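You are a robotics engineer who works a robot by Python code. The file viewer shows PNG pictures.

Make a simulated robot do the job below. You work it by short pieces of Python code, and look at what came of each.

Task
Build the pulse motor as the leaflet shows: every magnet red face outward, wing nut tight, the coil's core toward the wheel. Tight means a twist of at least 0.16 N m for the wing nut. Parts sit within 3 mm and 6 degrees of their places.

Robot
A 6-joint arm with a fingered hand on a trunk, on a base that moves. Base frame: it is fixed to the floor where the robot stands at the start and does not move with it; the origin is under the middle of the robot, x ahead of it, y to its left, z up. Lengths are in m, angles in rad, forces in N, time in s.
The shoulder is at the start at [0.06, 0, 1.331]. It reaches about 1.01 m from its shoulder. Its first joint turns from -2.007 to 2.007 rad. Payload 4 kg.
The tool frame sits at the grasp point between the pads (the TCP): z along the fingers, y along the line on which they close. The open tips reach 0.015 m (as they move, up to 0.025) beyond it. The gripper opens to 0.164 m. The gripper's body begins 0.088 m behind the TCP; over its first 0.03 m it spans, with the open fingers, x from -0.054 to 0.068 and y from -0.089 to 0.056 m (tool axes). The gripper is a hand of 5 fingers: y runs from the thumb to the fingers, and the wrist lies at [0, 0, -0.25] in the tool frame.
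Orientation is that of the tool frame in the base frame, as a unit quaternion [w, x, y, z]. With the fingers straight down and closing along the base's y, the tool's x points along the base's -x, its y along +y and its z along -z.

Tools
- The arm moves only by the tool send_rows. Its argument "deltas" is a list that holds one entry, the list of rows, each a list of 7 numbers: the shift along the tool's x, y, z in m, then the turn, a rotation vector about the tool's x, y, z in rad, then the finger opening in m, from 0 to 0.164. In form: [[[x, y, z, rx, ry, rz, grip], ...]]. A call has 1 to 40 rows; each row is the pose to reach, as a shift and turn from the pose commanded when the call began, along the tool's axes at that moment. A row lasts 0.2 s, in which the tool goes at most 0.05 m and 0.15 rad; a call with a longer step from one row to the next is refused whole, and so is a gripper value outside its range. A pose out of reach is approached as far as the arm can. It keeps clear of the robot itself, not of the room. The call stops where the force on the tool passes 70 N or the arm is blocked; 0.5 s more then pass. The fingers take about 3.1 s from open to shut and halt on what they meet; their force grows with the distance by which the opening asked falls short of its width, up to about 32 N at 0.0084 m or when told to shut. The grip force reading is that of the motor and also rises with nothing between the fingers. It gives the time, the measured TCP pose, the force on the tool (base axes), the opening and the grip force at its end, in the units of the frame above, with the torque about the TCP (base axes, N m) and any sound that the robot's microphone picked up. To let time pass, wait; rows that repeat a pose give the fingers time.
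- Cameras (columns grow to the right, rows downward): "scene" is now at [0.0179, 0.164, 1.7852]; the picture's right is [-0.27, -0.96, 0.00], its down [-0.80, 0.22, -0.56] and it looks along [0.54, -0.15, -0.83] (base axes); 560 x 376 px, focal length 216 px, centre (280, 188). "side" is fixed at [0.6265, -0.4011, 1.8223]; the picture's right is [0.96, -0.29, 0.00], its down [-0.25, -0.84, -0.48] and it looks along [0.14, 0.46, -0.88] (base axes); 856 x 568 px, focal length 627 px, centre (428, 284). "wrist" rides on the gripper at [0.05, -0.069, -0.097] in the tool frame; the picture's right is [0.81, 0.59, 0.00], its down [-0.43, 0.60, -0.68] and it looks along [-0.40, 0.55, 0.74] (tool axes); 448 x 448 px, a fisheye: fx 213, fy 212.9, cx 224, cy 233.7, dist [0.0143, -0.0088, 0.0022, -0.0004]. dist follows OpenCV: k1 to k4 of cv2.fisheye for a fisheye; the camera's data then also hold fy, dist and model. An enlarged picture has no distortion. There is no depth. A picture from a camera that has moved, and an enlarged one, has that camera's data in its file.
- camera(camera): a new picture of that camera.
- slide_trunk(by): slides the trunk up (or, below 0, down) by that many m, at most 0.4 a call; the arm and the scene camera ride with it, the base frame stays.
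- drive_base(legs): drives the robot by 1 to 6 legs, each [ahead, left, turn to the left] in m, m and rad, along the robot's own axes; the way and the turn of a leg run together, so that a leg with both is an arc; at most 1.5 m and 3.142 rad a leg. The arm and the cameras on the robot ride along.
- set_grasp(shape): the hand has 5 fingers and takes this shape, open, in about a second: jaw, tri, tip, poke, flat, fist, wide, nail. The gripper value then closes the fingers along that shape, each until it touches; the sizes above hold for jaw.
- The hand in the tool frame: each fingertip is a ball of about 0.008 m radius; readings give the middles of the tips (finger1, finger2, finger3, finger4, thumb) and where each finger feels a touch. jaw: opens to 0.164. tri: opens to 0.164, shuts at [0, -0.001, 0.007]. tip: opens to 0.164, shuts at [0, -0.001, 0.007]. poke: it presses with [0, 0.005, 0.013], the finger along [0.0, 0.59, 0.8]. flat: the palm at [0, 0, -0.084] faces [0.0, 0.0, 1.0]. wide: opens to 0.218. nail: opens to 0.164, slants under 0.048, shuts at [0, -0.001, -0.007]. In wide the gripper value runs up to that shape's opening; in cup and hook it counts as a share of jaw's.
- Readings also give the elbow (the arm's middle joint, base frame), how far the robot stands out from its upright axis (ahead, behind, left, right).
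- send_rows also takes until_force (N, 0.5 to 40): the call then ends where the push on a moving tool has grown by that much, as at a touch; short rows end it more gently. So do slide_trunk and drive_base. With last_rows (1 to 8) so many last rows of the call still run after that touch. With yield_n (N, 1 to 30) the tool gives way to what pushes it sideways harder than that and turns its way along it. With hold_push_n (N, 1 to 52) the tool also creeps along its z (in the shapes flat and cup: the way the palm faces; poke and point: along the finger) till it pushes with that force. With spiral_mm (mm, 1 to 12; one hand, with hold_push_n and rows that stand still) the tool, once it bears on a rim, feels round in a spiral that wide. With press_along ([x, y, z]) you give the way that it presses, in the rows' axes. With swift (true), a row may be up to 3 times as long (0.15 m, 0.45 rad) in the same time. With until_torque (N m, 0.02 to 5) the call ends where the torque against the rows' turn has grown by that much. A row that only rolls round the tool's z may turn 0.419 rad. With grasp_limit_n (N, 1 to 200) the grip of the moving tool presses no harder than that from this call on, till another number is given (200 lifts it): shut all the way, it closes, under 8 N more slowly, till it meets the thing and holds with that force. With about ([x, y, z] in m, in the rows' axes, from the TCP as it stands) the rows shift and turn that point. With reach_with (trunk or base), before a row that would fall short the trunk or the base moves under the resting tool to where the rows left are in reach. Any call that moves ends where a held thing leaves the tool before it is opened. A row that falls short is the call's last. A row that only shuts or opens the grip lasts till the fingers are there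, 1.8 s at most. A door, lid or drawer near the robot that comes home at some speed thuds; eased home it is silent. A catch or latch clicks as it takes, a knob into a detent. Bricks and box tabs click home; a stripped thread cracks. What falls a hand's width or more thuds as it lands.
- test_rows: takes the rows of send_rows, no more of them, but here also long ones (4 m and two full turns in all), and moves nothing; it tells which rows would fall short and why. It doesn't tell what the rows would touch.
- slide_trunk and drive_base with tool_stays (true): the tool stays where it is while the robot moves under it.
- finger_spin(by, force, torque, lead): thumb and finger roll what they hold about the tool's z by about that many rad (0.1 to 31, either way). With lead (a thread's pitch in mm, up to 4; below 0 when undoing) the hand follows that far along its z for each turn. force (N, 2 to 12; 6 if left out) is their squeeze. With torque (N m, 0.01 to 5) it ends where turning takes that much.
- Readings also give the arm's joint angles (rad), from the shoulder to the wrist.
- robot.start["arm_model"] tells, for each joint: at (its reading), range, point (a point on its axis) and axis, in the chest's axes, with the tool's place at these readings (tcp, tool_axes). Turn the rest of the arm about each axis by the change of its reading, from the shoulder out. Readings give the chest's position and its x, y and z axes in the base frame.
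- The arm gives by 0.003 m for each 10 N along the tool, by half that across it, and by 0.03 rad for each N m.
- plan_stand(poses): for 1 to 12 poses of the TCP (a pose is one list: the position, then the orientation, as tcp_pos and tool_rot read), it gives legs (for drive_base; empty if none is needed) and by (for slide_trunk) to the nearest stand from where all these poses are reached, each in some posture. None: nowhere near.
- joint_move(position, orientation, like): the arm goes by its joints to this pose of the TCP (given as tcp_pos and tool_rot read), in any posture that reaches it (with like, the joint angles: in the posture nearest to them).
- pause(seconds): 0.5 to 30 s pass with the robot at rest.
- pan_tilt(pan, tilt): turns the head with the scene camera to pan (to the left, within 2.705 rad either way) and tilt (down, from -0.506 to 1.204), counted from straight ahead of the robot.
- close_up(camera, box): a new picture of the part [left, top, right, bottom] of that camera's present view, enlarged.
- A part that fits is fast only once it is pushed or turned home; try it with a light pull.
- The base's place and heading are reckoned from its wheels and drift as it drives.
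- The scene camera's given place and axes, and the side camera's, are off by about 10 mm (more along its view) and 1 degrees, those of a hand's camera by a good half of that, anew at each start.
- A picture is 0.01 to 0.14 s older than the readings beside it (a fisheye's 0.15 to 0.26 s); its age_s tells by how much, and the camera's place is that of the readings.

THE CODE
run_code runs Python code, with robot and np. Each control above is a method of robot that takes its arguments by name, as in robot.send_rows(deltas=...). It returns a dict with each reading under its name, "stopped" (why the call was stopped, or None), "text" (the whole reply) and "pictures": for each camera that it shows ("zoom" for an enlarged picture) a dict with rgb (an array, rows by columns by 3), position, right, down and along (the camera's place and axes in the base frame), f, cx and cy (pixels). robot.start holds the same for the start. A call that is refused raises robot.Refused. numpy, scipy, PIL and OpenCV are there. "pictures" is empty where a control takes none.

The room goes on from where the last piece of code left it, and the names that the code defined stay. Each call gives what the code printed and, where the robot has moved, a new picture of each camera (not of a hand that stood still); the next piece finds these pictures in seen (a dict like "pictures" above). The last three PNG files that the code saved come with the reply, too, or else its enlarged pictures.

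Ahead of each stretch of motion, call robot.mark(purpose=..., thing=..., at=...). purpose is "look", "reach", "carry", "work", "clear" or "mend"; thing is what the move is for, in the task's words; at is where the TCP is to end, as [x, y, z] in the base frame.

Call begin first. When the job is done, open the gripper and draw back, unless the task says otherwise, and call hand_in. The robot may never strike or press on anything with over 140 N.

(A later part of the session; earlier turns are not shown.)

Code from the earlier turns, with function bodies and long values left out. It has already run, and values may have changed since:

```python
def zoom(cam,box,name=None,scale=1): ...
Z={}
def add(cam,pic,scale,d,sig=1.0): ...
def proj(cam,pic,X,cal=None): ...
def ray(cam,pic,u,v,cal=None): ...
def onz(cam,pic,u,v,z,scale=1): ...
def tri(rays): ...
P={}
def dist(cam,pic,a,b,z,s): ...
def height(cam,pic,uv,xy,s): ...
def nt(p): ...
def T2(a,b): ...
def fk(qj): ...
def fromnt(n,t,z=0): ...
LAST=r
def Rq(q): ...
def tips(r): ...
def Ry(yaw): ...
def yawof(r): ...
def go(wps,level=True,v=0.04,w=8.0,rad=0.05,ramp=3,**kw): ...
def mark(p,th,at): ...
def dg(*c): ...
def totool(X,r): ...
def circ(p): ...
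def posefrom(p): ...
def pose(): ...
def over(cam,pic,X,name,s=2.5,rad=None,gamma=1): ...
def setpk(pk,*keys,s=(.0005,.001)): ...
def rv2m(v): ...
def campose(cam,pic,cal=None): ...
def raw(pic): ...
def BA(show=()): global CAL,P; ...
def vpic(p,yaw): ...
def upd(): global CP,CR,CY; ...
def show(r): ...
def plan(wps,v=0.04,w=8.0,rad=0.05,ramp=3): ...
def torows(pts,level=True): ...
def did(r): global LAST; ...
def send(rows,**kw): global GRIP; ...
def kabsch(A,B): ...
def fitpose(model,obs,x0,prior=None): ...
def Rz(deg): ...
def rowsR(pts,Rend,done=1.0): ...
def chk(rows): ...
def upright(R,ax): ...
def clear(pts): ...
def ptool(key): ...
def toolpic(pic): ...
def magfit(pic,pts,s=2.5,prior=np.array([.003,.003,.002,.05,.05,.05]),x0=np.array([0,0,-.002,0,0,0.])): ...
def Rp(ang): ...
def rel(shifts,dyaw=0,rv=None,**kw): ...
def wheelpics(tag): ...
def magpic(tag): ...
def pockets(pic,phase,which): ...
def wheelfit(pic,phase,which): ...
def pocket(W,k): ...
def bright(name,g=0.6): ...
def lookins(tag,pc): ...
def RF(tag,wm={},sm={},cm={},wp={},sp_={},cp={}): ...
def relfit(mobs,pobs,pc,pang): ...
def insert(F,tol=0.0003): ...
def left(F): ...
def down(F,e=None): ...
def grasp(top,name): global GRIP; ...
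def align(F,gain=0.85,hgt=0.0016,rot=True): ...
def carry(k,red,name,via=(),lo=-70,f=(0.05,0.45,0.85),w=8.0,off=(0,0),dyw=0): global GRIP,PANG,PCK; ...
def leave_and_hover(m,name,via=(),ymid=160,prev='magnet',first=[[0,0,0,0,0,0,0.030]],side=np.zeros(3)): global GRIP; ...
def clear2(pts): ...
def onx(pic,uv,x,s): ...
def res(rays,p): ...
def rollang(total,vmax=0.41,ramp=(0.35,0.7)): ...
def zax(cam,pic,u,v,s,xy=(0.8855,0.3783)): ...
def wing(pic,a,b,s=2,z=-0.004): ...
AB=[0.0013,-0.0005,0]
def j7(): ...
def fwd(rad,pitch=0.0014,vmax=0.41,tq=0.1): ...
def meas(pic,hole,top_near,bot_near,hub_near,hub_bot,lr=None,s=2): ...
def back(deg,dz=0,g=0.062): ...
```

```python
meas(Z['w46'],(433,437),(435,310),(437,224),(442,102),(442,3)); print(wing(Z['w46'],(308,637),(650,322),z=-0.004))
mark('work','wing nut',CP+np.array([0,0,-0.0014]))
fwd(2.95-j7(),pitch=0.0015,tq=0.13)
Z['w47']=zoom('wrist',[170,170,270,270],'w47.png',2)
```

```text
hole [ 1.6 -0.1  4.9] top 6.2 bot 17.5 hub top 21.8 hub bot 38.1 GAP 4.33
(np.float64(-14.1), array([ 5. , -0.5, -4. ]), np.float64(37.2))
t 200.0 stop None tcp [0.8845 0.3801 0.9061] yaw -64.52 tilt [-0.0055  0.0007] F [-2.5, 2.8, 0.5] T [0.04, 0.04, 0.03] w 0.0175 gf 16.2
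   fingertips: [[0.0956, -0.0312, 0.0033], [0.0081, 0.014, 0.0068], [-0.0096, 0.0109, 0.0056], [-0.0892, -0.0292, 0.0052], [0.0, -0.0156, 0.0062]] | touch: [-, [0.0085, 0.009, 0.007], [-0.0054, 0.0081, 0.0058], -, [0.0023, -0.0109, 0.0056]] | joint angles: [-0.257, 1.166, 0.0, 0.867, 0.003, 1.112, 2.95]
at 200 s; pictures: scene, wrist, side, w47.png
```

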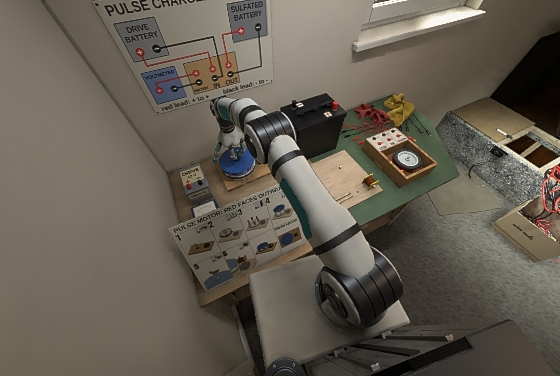

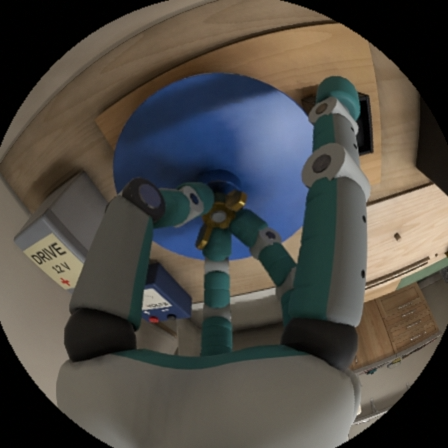

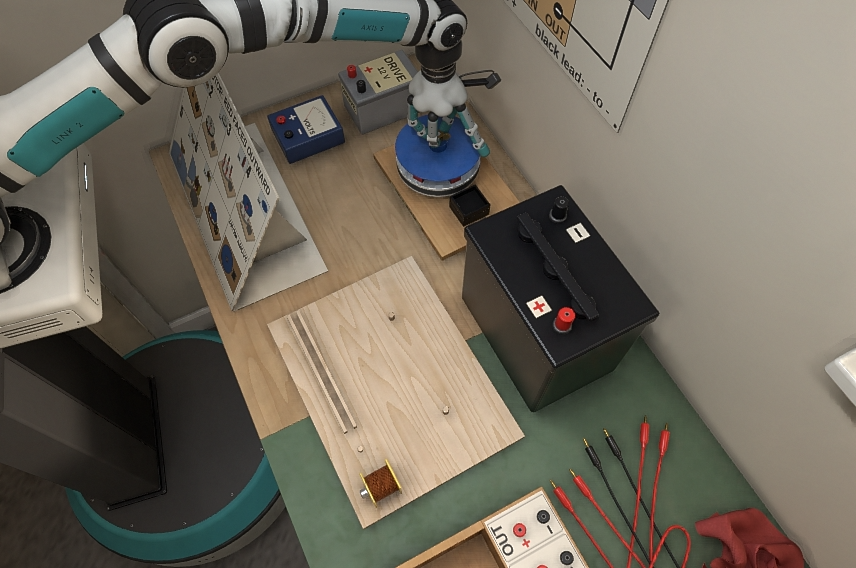

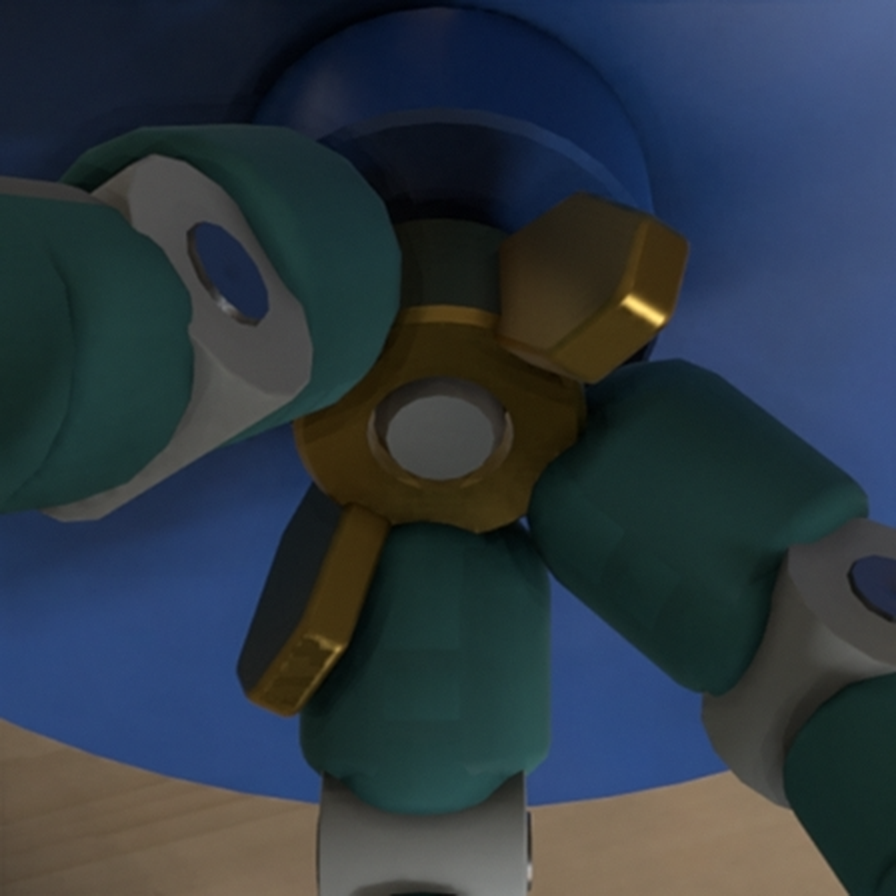

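```python
meas(Z['w47'],(441,432),(443,305),(443,218),(448,109),(448,7)); print(wing(Z['w47'],(326,643),(642,309),z=-0.004))
AB=[0.0014,-0.0003,0]
def back(deg,dz=0,g=0.062,dxy=(0,0)):
    a=rollang(-np.radians(deg))
    rows=[[0,0,0,0,0,0,g]]
    s=CR.T@np.array([dxy[0],dxy[1],-dz])
    for i,x in enumerate(a):
        rows.append([float(q) for q in s*(i+1)/len(a)]+[0,0,float(x),g])
    rows[-1][6]=g-0.008
    rows+= [rows[-1][:6]+[0]]*3
    send(rows,about=AB)
mark('work','wing nut',CP+np.array([0,0,-0.001]))
back(218,dz=0.0003,dxy=(-0.0003,0.0005))
if LAST['stopped'] is None:
    Z['w48']=zoom('wrist',[170,170,270,270],'w48.png',2)
    if np.linalg.norm(LAST['ft_force'])<6 and 0.012<LAST['gripper_width']<0.02:
        fwd(2.95-j7(),pitch=0.0015,tq=0.13)
        Z['w49']=zoom('wrist',[170,170,270,270],'w49.png',2)
```

```text
hole [2.1 0.3 5.5] top 6.8 bot 18.3 hub top 20.8 hub bot 37.4 GAP 2.44
(np.float64(-17.9), array([ 5.4, -0.4, -4. ]), np.float64(37.4))
t 206.5 stop None tcp [0.8866 0.376  0.9084] yaw 153.58 tilt [-0.0039 -0.0019] F [0.4, -0.8, 0.8] T [-0.03, 0.05, 0.04] w 0.0123 gf 10.7
   mean force: [0.42, -0.55, 0.27] | fingertips: [[0.1022, -0.0329, -0.0021], [0.0101, 0.014, 0.008], [-0.0093, 0.0129, 0.0074], [-0.1027, -0.0326, -0.0019], [0.0001, -0.0154, 0.008]] | touch: [-, [0.0079, 0.0101, 0.0072], [-0.005, 0.0088, 0.0065], -, [0.0012, -0.0099, 0.0081]] | joint angles: [-0.253, 1.171, 0.0, 0.855, -0.002, 1.117, -0.859]
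t 209.3 stop None tcp [0.8851 0.3802 0.9074] yaw -64.85 tilt [-0.0035 -0.0032] F [2.6, 2.4, -0.9] T [0.03, -0.07, 0.08] w 0.0133 gf 16.1
   fingertips: [[0.0883, -0.0292, 0.005], [0.0102, 0.0135, 0.008], [-0.0082, 0.0121, 0.0063], [-0.0958, -0.0307, 0.0021], [-0.0005, -0.0151, 0.0068]] | touch: [-, [0.009, 0.009, 0.0085], [-0.0028, 0.0092, 0.0059], -, [0.0024, -0.0108, 0.0071]] | joint angles: [-0.258, 1.162, 0.0, 0.871, -0.002, 1.108, 2.96]
at 209 s; pictures: scene, wrist, side, w48.png, w49.png
```

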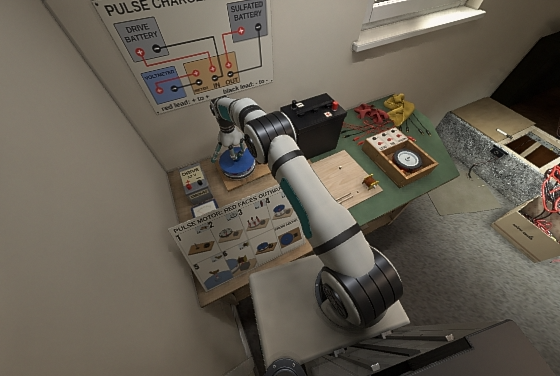

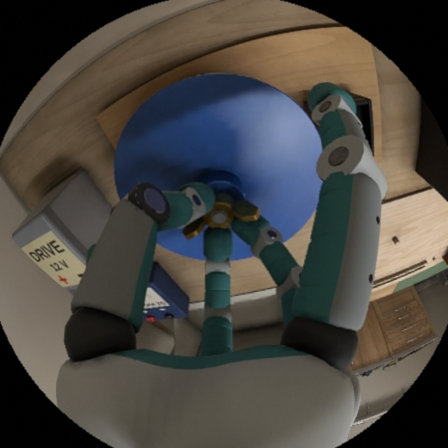

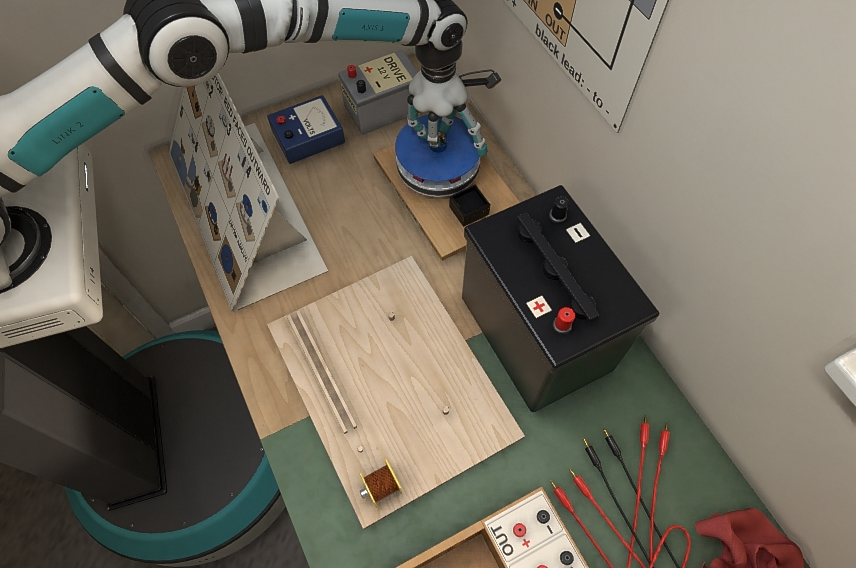

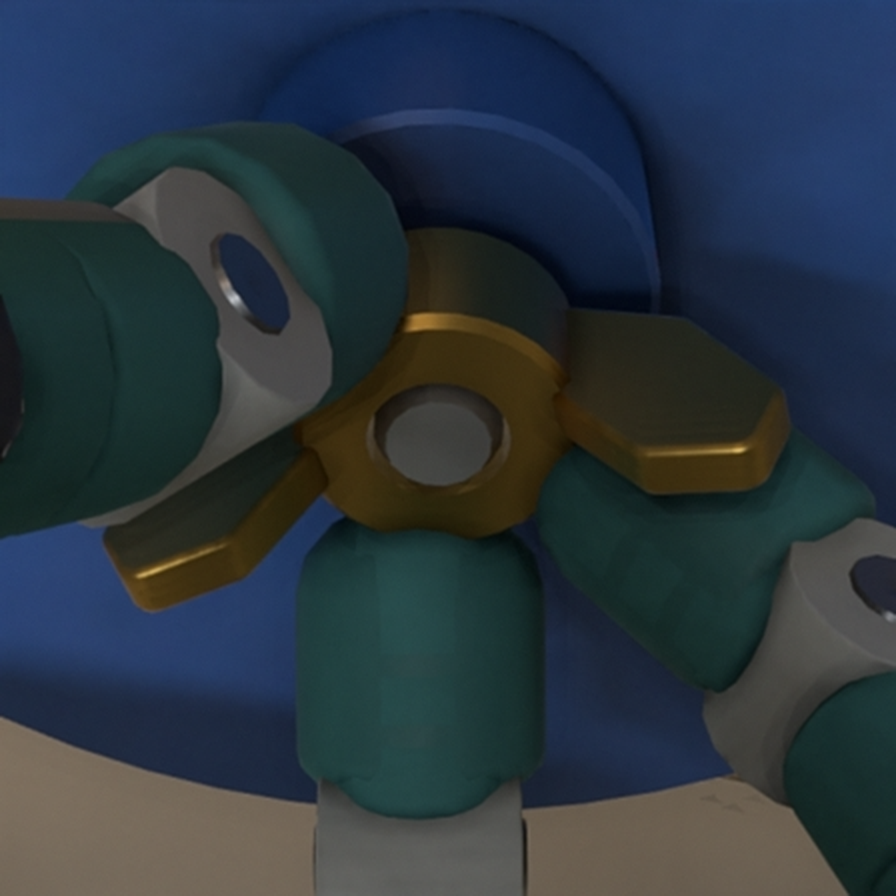

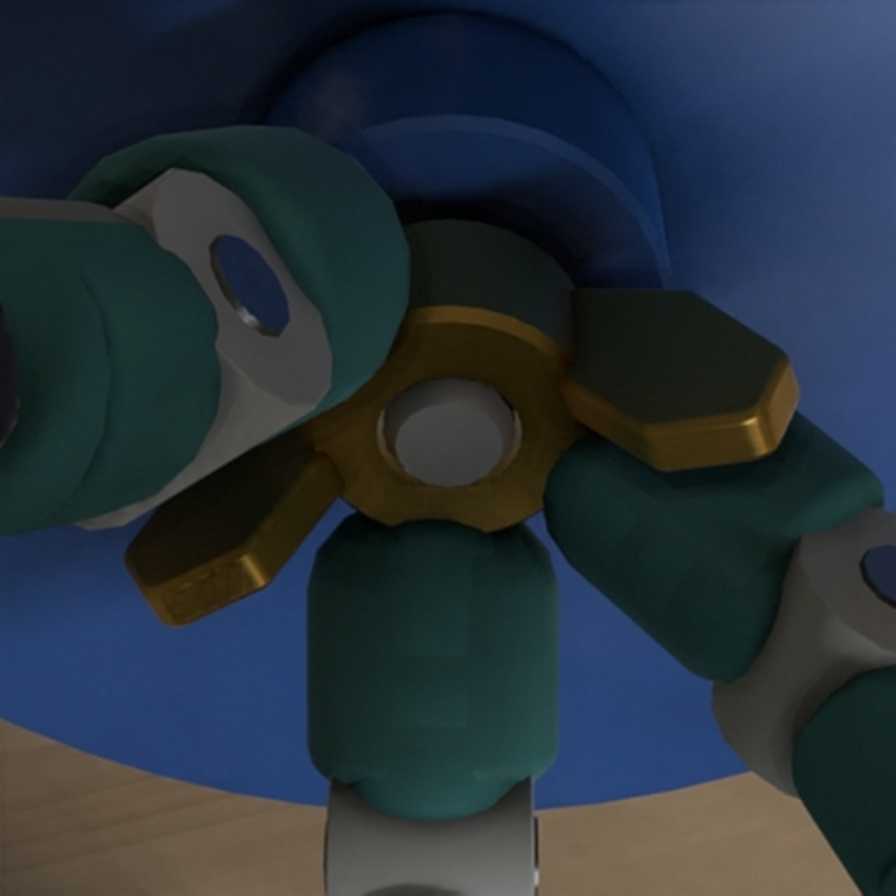

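```python
meas(Z['w48'],(438,438),(441,312),(441,228),(448,107),(448,9))
meas(Z['w49'],(450,432),(452,306),(450,219),(458,115),(456,12)); print(wing(Z['w49'],(251,567),(750,429),z=-0.004))
d=CR@np.array([0.0011,0.0009,0]);print(d)
mark('work','wing nut',CP+np.array([0,0,-0.001]))
back(338,dz=0.0005,dxy=d[:2])
Z['w50']=zoom('wrist',[170,170,270,270],'w50.png',2)
```

```text
hole [1.9 0.1 4.8] top 6.0 bot 16.9 hub top 21.1 hub bot 37.1 GAP 4.14
hole [2.6 0.7 5.6] top 6.7 bot 18.2 hub top 19.9 hub bot 36.6 GAP 1.69
(np.float64(16.3), array([ 6. ,  1.3, -4. ]), np.float64(37.1))
[-0.0003 -0.0014  0.    ]
t 217.0 stop None tcp [0.887  0.3779 0.906 ] yaw 273.44 tilt [-0.0032 -0.0008] F [0.4, 0.9, 0.4] T [-0.01, 0.0, 0.03] w 0.0152 gf 16.0
   mean force: [-0.31, 0.34, 0.45] | fingertips: [[0.1013, -0.0323, -0.0013], [0.0093, 0.0119, 0.0072], [-0.0087, 0.0118, 0.0072], [-0.1041, -0.0342, -0.0039], [0.0007, -0.0151, 0.0068]] | touch: [-, [0.0058, 0.0081, 0.0072], [-0.0059, 0.0069, 0.0069], -, [0.0001, -0.0108, 0.0071]] | joint angles: [-0.253, 1.164, 0.0, 0.871, 0.003, 1.108, -2.951]
at 217 s; pictures: scene, wrist, side, w50.png
```

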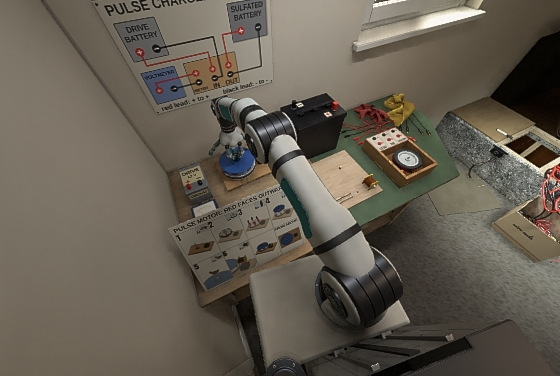

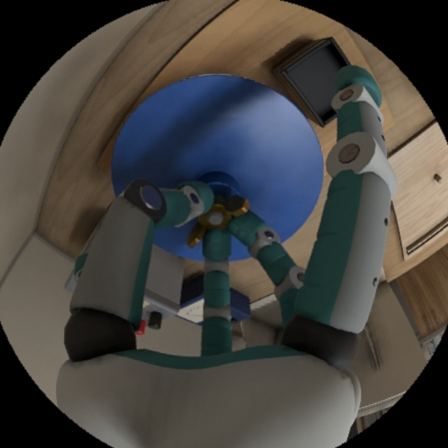

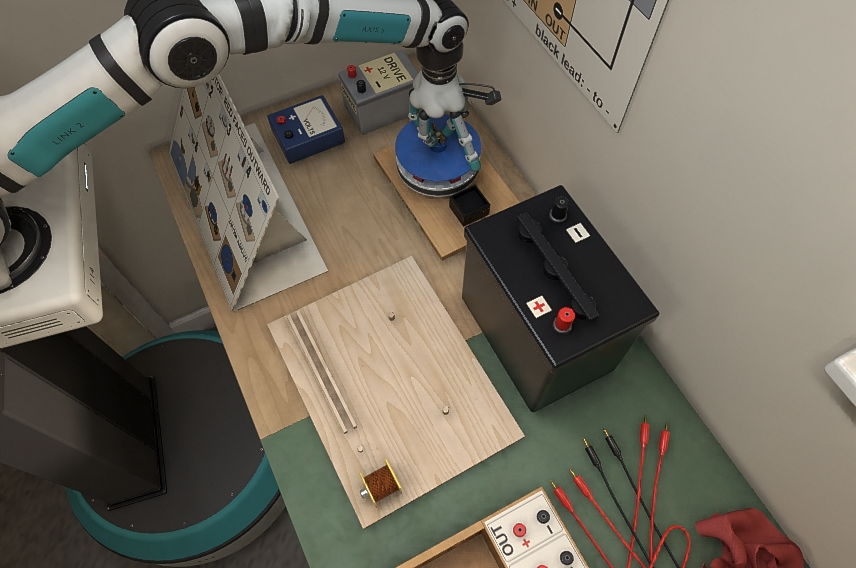

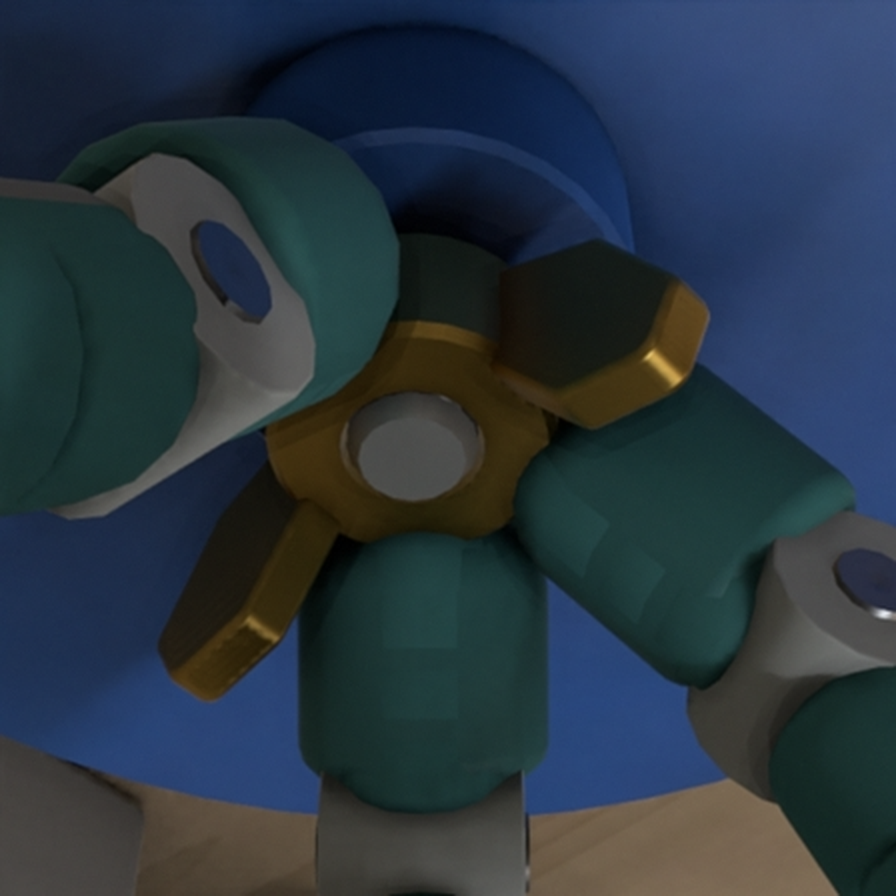

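```python
meas(Z['w50'],(413,446),(416,321),(418,234),(422,127),(425,25))
tot=2.95-j7()
st=[0.15,0.3]+[0.4]*5+[0.3]+[0.24]*12+[0.15,0.1]
a=np.cumsum(st);a=a/a[-1]*tot;print(np.round(np.diff(np.r_[0,a]),2))
rows=[[0,0,float(0.0015*x/2/np.pi),0,0,float(x),0] for x in a]
mark('work','wing nut',CP+np.array([0,0,-0.0014]))
send(rows+[rows[-1]],about=[0.001,-0.0005,0],until_torque=0.13)
print(LAST['text'][:500])
Z['w51']=zoom('wrist',[170,170,270,270],'w51.png',2)
```

```text
hole [ 0.5 -1.   3.8] top 4.8 bot 16.0 hub top 18.0 hub bot 34.2 GAP 2.0
[0.15 0.3  0.4  0.4  0.4  0.4  0.4  0.3  0.24 0.24 0.24 0.24 0.24 0.24 0.24 0.24 0.24 0.24 0.24 0.24 0.15 0.1 ]
t 221.8 stop None tcp [0.8856 0.3779 0.9053] yaw -64.75 tilt [-0.0022 -0.0027] F [4.0, -0.7, 0.2] T [0.02, -0.06, 0.03] w 0.0154 gf 16.1
   fingertips: [[0.0889, -0.0292, 0.0053], [0.0093, 0.0119, 0.0072], [-0.0096, 0.013, 0.0065], [-0.089, -0.0292, 0.0049], [0.0007, -0.0151, 0.0068]] | touch: [-, [0.0067, 0.0075, 0.0078], [-0.0061, 0.0068, 0.0057], -, [0.0009, -0.0122, 0.0069]] | joint angles: [-0.255, 1.162, 0.0, 0.878, -0.002, 1.101, 2.955]
time: 221.8
tcp_pos: [0.8855, 0.3774, 0.9033]
tool_rot: [0.002, 0.845, -0.534, -0.001]
ft_force: [4.0, -0.7, 0.2]
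ft_torque: [0.02, -0.06, 0.03]
gripper_width: 0.0154
finger_force: 16.1
shape: tip
fingertips: [[0.0889, -0.0292, 0.0053], [0.0093, 0.0119, 0.0072], [-0.0096, 0.013, 0.0065], [-0.089, -0.0292, 0.0049], [0.0007, -0.0151, 0.0068]]
touch: [-, [0.0067, 0.0075, 0.0078], [-0.0061, 0.0068, 0.0057], -, [0.0009, -0.0122, 0.0069]]
joint angles: [-0.255, 1.162, 0.0, 0.878, -0.002, 1.101, 2.955]
at 222 s; pictures: scene, wrist, side, w51.png
```

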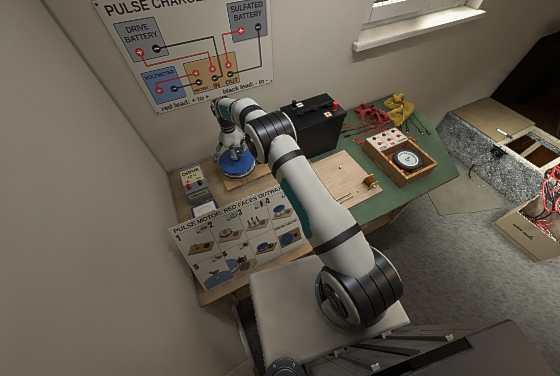

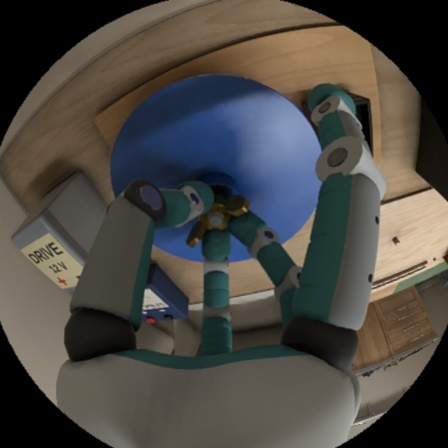

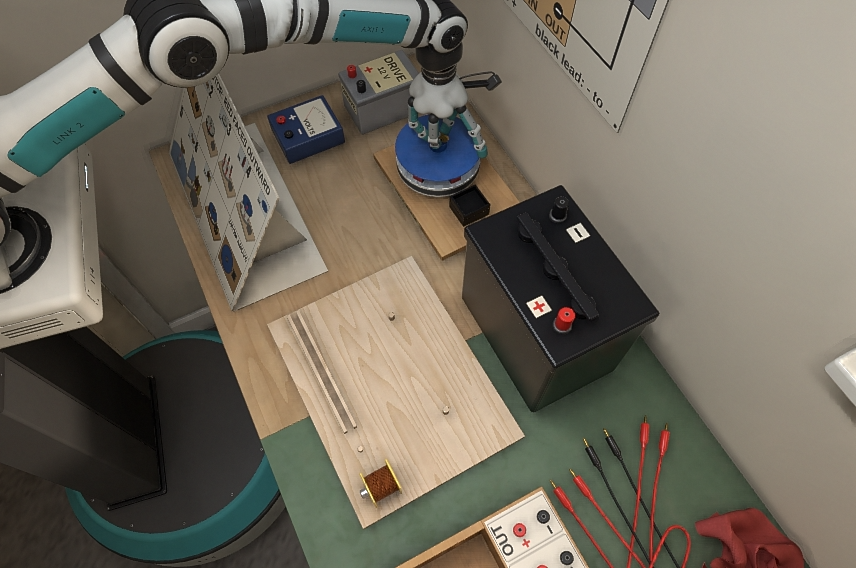

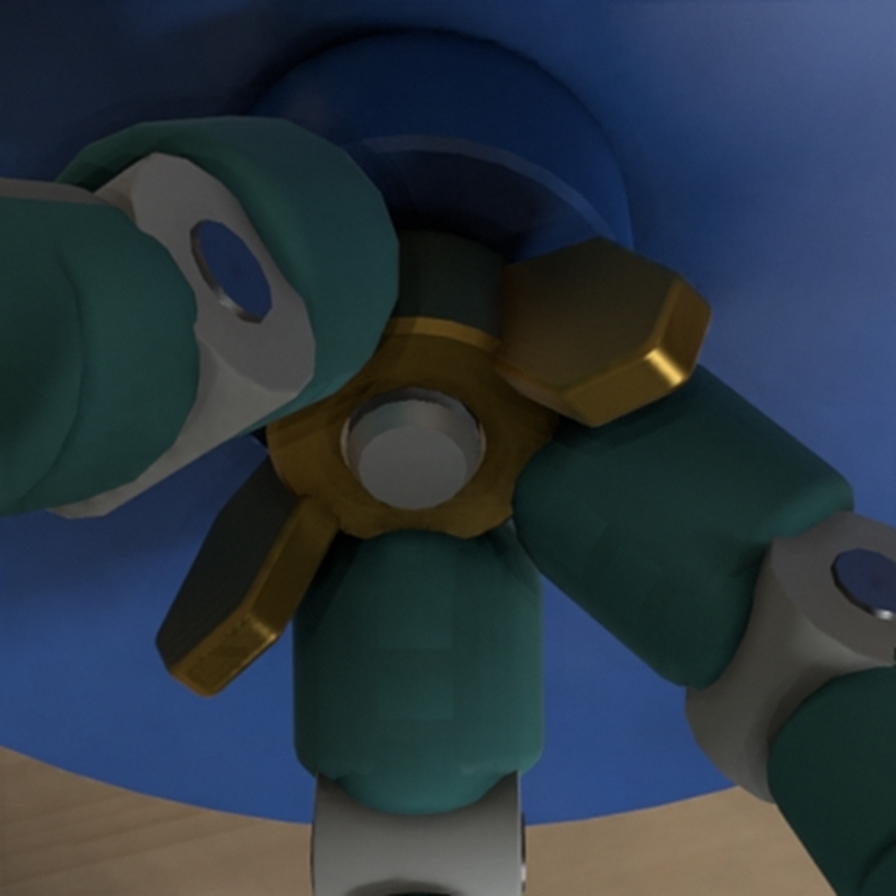

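```python
meas(Z['w51'],(413,442),(416,317),(418,230),(422,135),(425,29))
AB=[0.0011,-0.0005,0]
mark('work','wing nut',CP)
a=rollang(-np.radians(196));g=0.062
s=CR.T@np.array([0.0005,0.0003,0.0002])
rows=[[0,0,0,0,0,0,g]]+[[float(q) for q in s*(i+1)/len(a)]+[0,0,float(x),g] for i,x in enumerate(a)]
rows[-1][6]=g-0.008
rows+=[rows[-1][:6]+[0]]*4
send(rows,about=AB,grasp_limit_n=26)
Z['w52']=zoom('wrist',[170,170,270,270],'w52.png',2)
```

```text
hole [ 0.5 -1.   4.3] top 5.3 bot 16.6 hub top 16.9 hub bot 33.5 GAP 0.3
t 228.9 stop None tcp [0.8863 0.3774 0.9044] yaw 131.01 tilt [-0.0012 -0.0046] F [-0.5, 2.0, -0.1] T [0.01, 0.01, -0.06] w 0.0158 gf 18.7
   mean force: [0.12, 1.47, -0.04] | fingertips: [[0.0931, -0.03, 0.0031], [0.0094, 0.0126, 0.0066], [-0.0096, 0.013, 0.0065], [-0.0957, -0.031, 0.0025], [-0.0001, -0.0162, 0.0052]] | touch: [-, [0.0063, 0.0082, 0.0067], [-0.0056, 0.0088, 0.0059], -, [-0.0007, -0.0109, 0.005]] | joint angles: [-0.253, 1.169, 0.0, 0.864, -0.002, 1.108, -0.464]
at 229 s; pictures: scene, wrist, side, w52.png
```

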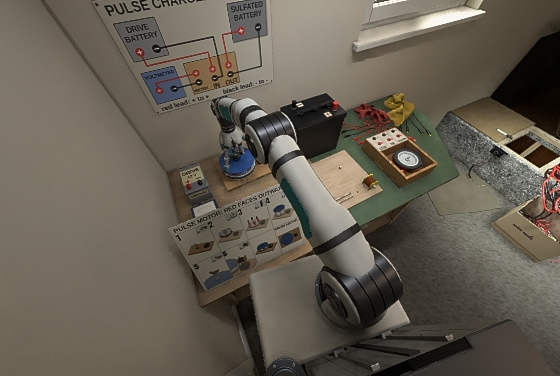

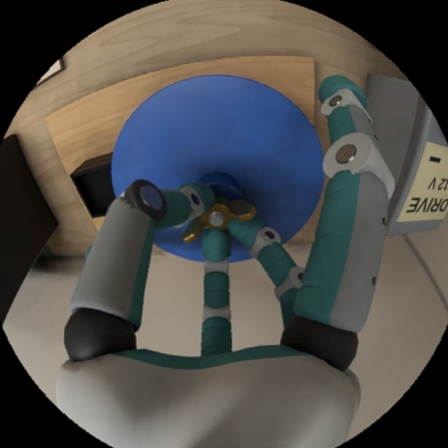

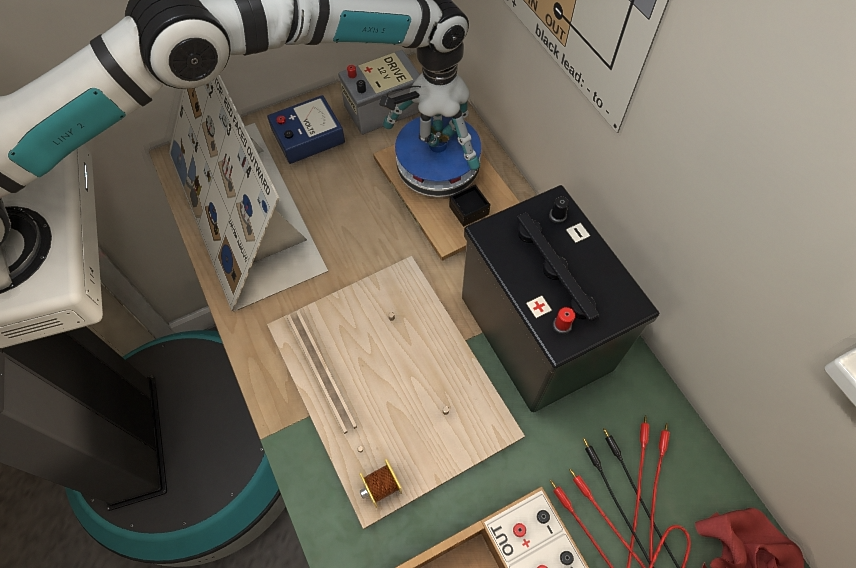

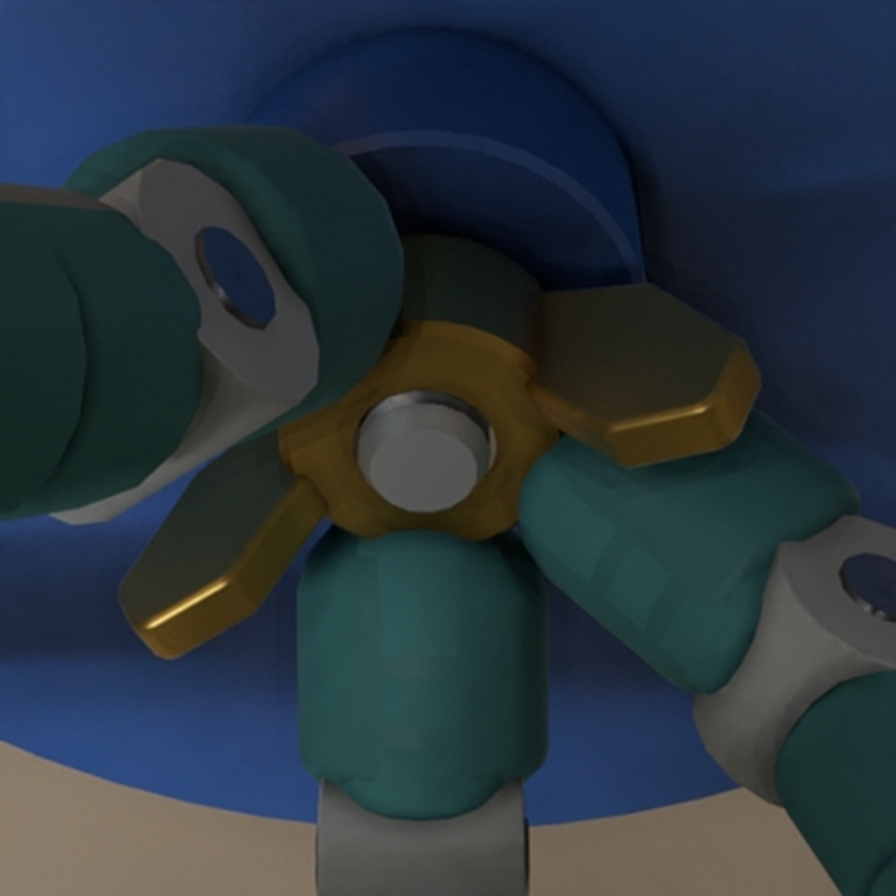

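```python
tot=2.95-j7()
a=rollang(tot,0.125)
rows=[[0,0,float(0.0007*x/2/np.pi),0,0,float(x),0] for x in a];print(len(rows))
mark('work','wing nut',CP)
send(rows+[rows[-1]],about=AB,until_torque=0.2)
print(LAST['text'])
Z['w53']=zoom('wrist',[170,170,270,270],'w53.png',2)
```

```text
30
t 231.3 stop stopped in row 8: the torque grew by the amount asked; the commanded pose is now the measured one tcp [0.8859 0.3781 0.9035] yaw 86.71 tilt [-0.0062 -0.0012] F [0.4, -1.1, -0.1] T [0.05, 0.02, 0.22] w 0.0157 gf 25.6
   fingertips: [[0.0892, -0.0289, 0.0053], [0.0117, 0.011, 0.0066], [-0.0061, 0.0138, 0.006], [-0.0957, -0.031, 0.0025], [0.0004, -0.0144, 0.0058]] | touch: [-, [0.0087, 0.0082, 0.0069], [-0.0036, 0.009, 0.0062], -, [0.0017, -0.0108, 0.0056]] | joint angles: [-0.253, 1.173, 0.0, 0.86, 0.002, 1.112, 0.307] | stopped in row 8: the torque grew by the amount asked; the commanded pose is now the measured one
time: 231.3
tcp_pos: [0.8863, 0.3758, 0.9034]
tool_rot: [-0.002, 0.727, 0.686, -0.003]
ft_force: [0.4, -1.1, -0.1]
ft_torque: [0.05, 0.02, 0.22]
gripper_width: 0.0157
finger_force: 25.6
shape: tip
fingertips: [[0.0892, -0.0289, 0.0053], [0.0117, 0.011, 0.0066], [-0.0061, 0.0138, 0.006], [-0.0957, -0.031, 0.0025], [0.0004, -0.0144, 0.0058]]
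touch: [-, [0.0087, 0.0082, 0.0069], [-0.0036, 0.009, 0.0062], -, [0.0017, -0.0108, 0.0056]]
joint angles: [-0.253, 1.173, 0.0, 0.86, 0.002, 1.112, 0.307]
elbow: [0.5183, 0.2839, 1.3011]
joints allow a turn about the tool's z of: [2.618, -3.316]
trunk travel left (down, up): [-0.729, 0.261]
robot x, y, heading: [0.1294, 0.1948, -0.003]
stands out: [0.815, 0.337, 0.309, 0.309]
chest position: [0.1303, 0.1988, 1.2014]
chest axes: [[1.0, -0.0024, -0.0024], [0.0024, 1.0, -0.0014], [0.0024, 0.0014, 1.0]]
head pan, tilt: [-0.271, 0.981]
stopped in row 8: the torque grew by the amount asked; the commanded pose is now the measured one
at 231 s; pictures: scene, wrist, side, w53.png
```

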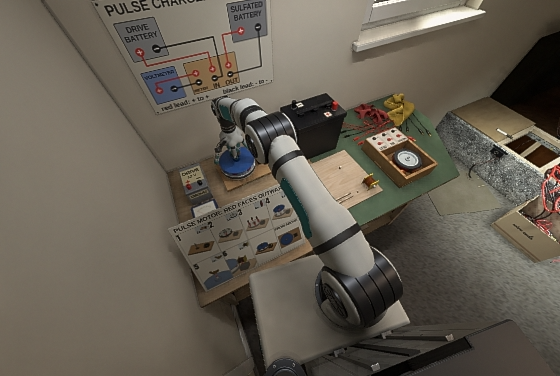

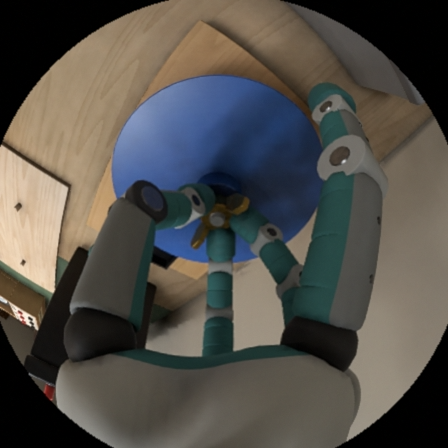

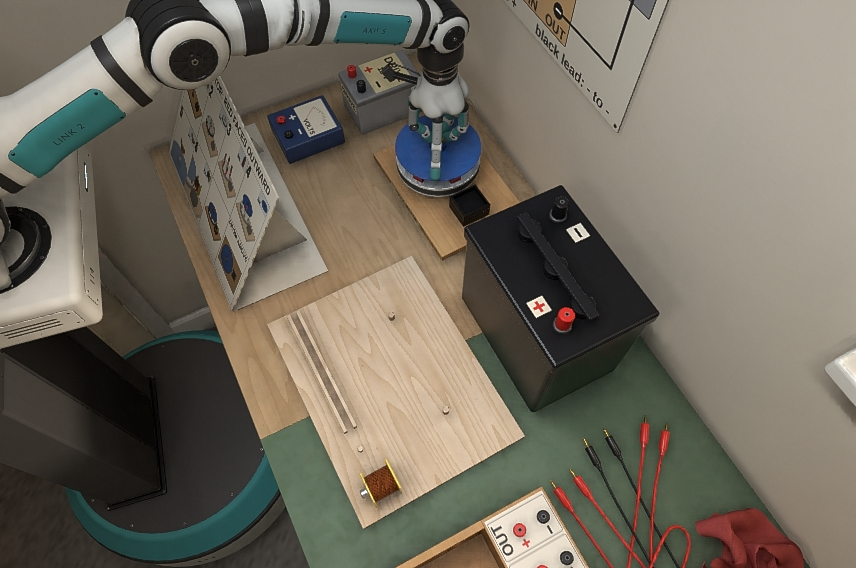

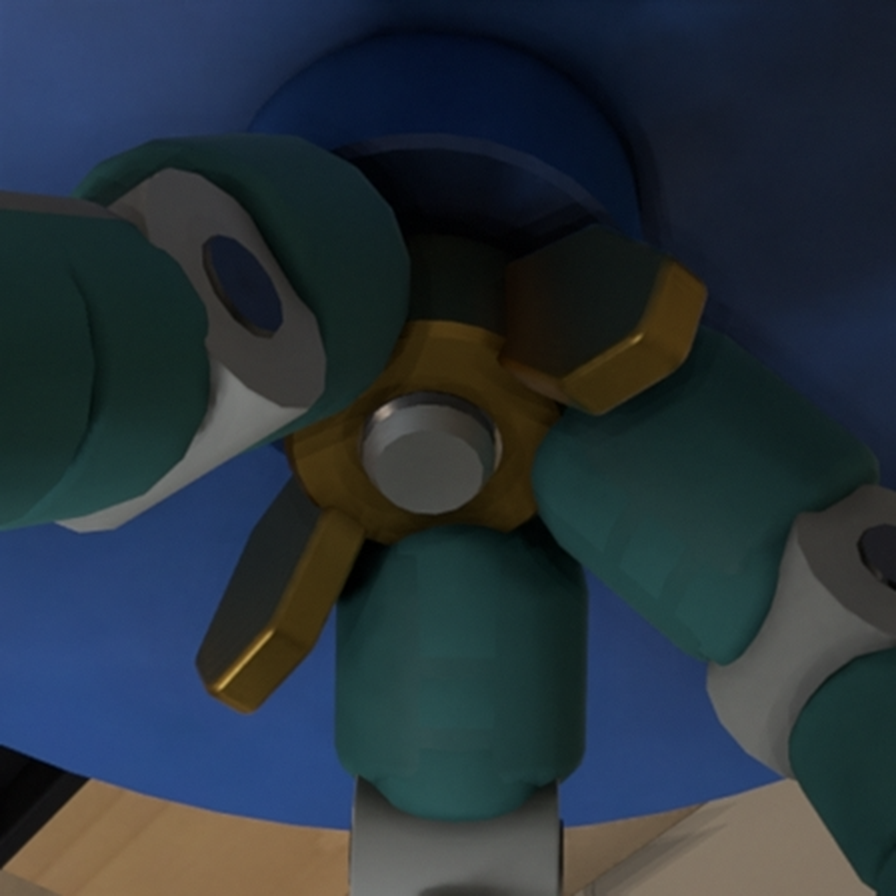

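```python
print(wing(Z['w52'],(228,585),(708,411),z=-0.004),wing(Z['w53'],(272,634),(642,336),z=-0.004))
rows=[[0,0,0,0,0,float(x),0] for x in (0.04,0.08,0.12,0.16,0.19,0.21,0.21)]
mark('work','wing nut',CP)
send(rows,about=[0.0014,-0.0003,0],until_torque=0.08)
print(LAST['text'])
Z['w54']=zoom('wrist',[170,170,270,270],'w54.png',2)
```

```text
(np.float64(10.8), array([ 3.9, -0.1, -4. ]), np.float64(37.3)) (np.float64(-10.1), array([ 3.5, -1.1, -4. ]), np.float64(37.7))
t 232.8 stop stopped in row 4: the torque grew by the amount asked; the commanded pose is now the measured one tcp [0.8853 0.3791 0.9036] yaw 79.91 tilt [-0.0096 -0.0019] F [-0.9, -0.5, 0.0] T [0.02, -0.01, 0.28] w 0.016 gf 25.6
   fingertips: [[0.0892, -0.0289, 0.0053], [0.0098, 0.0125, 0.0069], [-0.0079, 0.013, 0.0063], [-0.0957, -0.031, 0.0025], [0.0004, -0.0144, 0.0058]] | touch: [-, [0.007, 0.0084, 0.0065], [-0.0047, 0.0092, 0.0059], -, [0.0009, -0.0109, 0.0058]] | joint angles: [-0.253, 1.176, 0.0, 0.852, 0.002, 1.121, 0.426] | stopped in row 4: the torque grew by the amount asked; the commanded pose is now the measured one
time: 232.8
tcp_pos: [0.8871, 0.3771, 0.9054]
tool_rot: [-0.002, 0.766, 0.643, -0.004]
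ft_force: [-0.9, -0.5, 0.0]
ft_torque: [0.02, -0.01, 0.28]
gripper_width: 0.016
finger_force: 25.6
shape: tip
fingertips: [[0.0892, -0.0289, 0.0053], [0.0098, 0.0125, 0.0069], [-0.0079, 0.013, 0.0063], [-0.0957, -0.031, 0.0025], [0.0004, -0.0144, 0.0058]]
touch: [-, [0.007, 0.0084, 0.0065], [-0.0047, 0.0092, 0.0059], -, [0.0009, -0.0109, 0.0058]]
joint angles: [-0.253, 1.176, 0.0, 0.852, 0.002, 1.121, 0.426]
elbow: [0.5184, 0.2798, 1.3019]
joints allow a turn about the tool's z of: [2.443, -3.316]
trunk travel left (down, up): [-0.729, 0.261]
robot x, y, heading: [0.1294, 0.1948, -0.003]
stands out: [0.816, 0.337, 0.309, 0.309]
chest position: [0.1303, 0.199, 1.2014]
chest axes: [[1.0, -0.0024, -0.0024], [0.0024, 1.0, -0.0016], [0.0024, 0.0016, 1.0]]
head pan, tilt: [-0.271, 0.981]
stopped in row 4: the torque grew by the amount asked; the commanded pose is now the measured one
at 233 s; pictures: scene, wrist, side, w54.png
```

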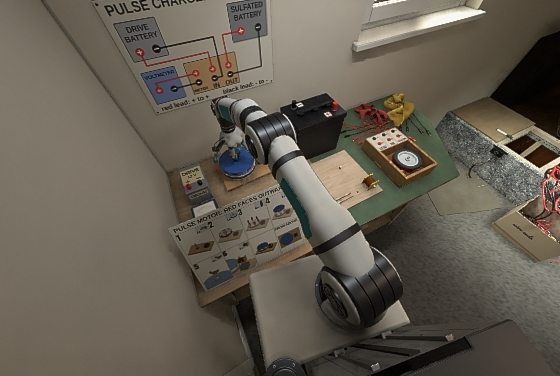

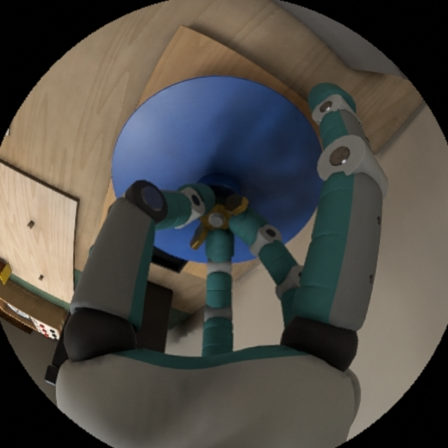

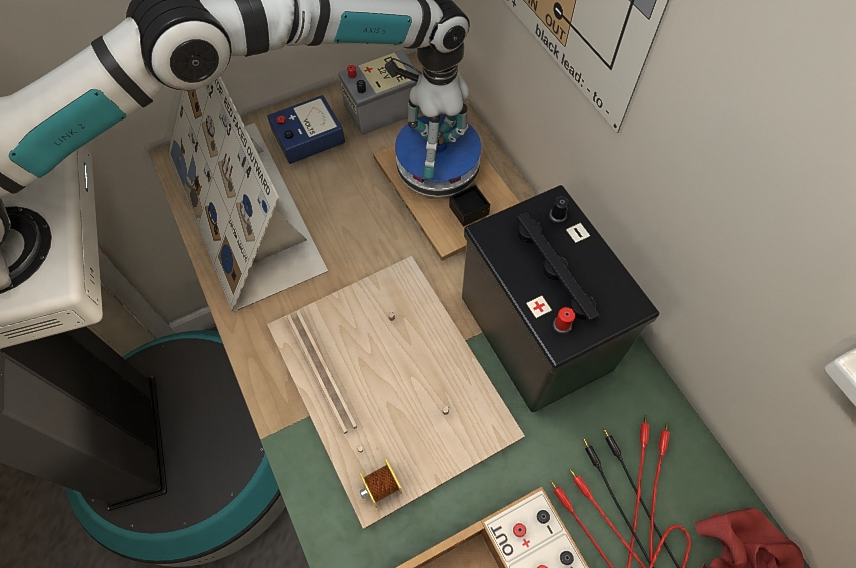

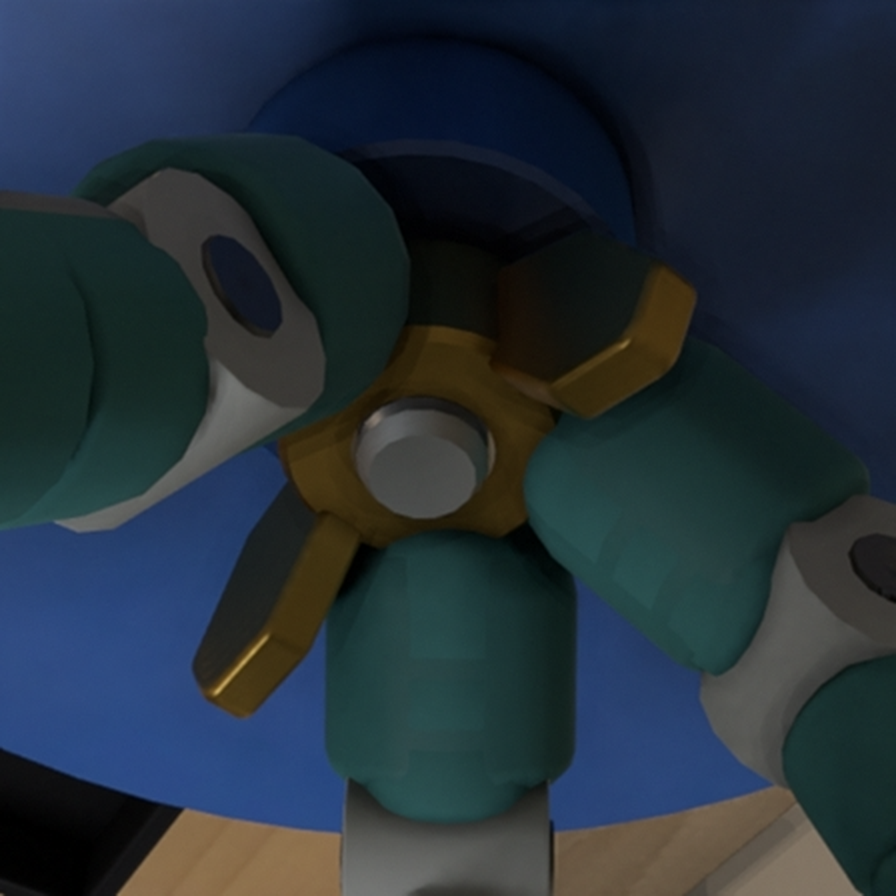

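```python
for k in P:
    if k.startswith(('c_','h_')): print(k,np.round(P[k],4),np.round(nt(P[k]),4))
Z['s55']=zoom('side',[432,170,508,230],'s55.png',1.5);bright('s55.png',0.55)
Z['s56']=zoom('side',[350,452,410,510],'s56.png',1.5)
Z['c56']=zoom('scene',[356,168,388,196],'c56.png',1.5)
```

```text
c_bm [ 0.6341 -0.2197  0.8383] [ 0.5746 -0.3467  0.8383]
c_bp [ 0.6246 -0.1723  0.8382] [ 0.5752 -0.2984  0.8382]
c_fm [ 0.591  -0.2286  0.8382] [ 0.5306 -0.3465  0.8382]
c_fp [ 0.5815 -0.181   0.8383] [ 0.5312 -0.2979  0.8383]
h_mm [0.8884 0.2234 0.8365] [0.9154 0.0338 0.8365]
h_mp [0.8767 0.2767 0.8366] [0.9151 0.0883 0.8366]
h_pm [0.946  0.2359 0.8366] [0.9744 0.034  0.8366]
h_pp [0.9346 0.2891 0.8366] [0.9743 0.0885 0.8366]
at 233 s; pictures: s55.png, s56.png, c56.png
```

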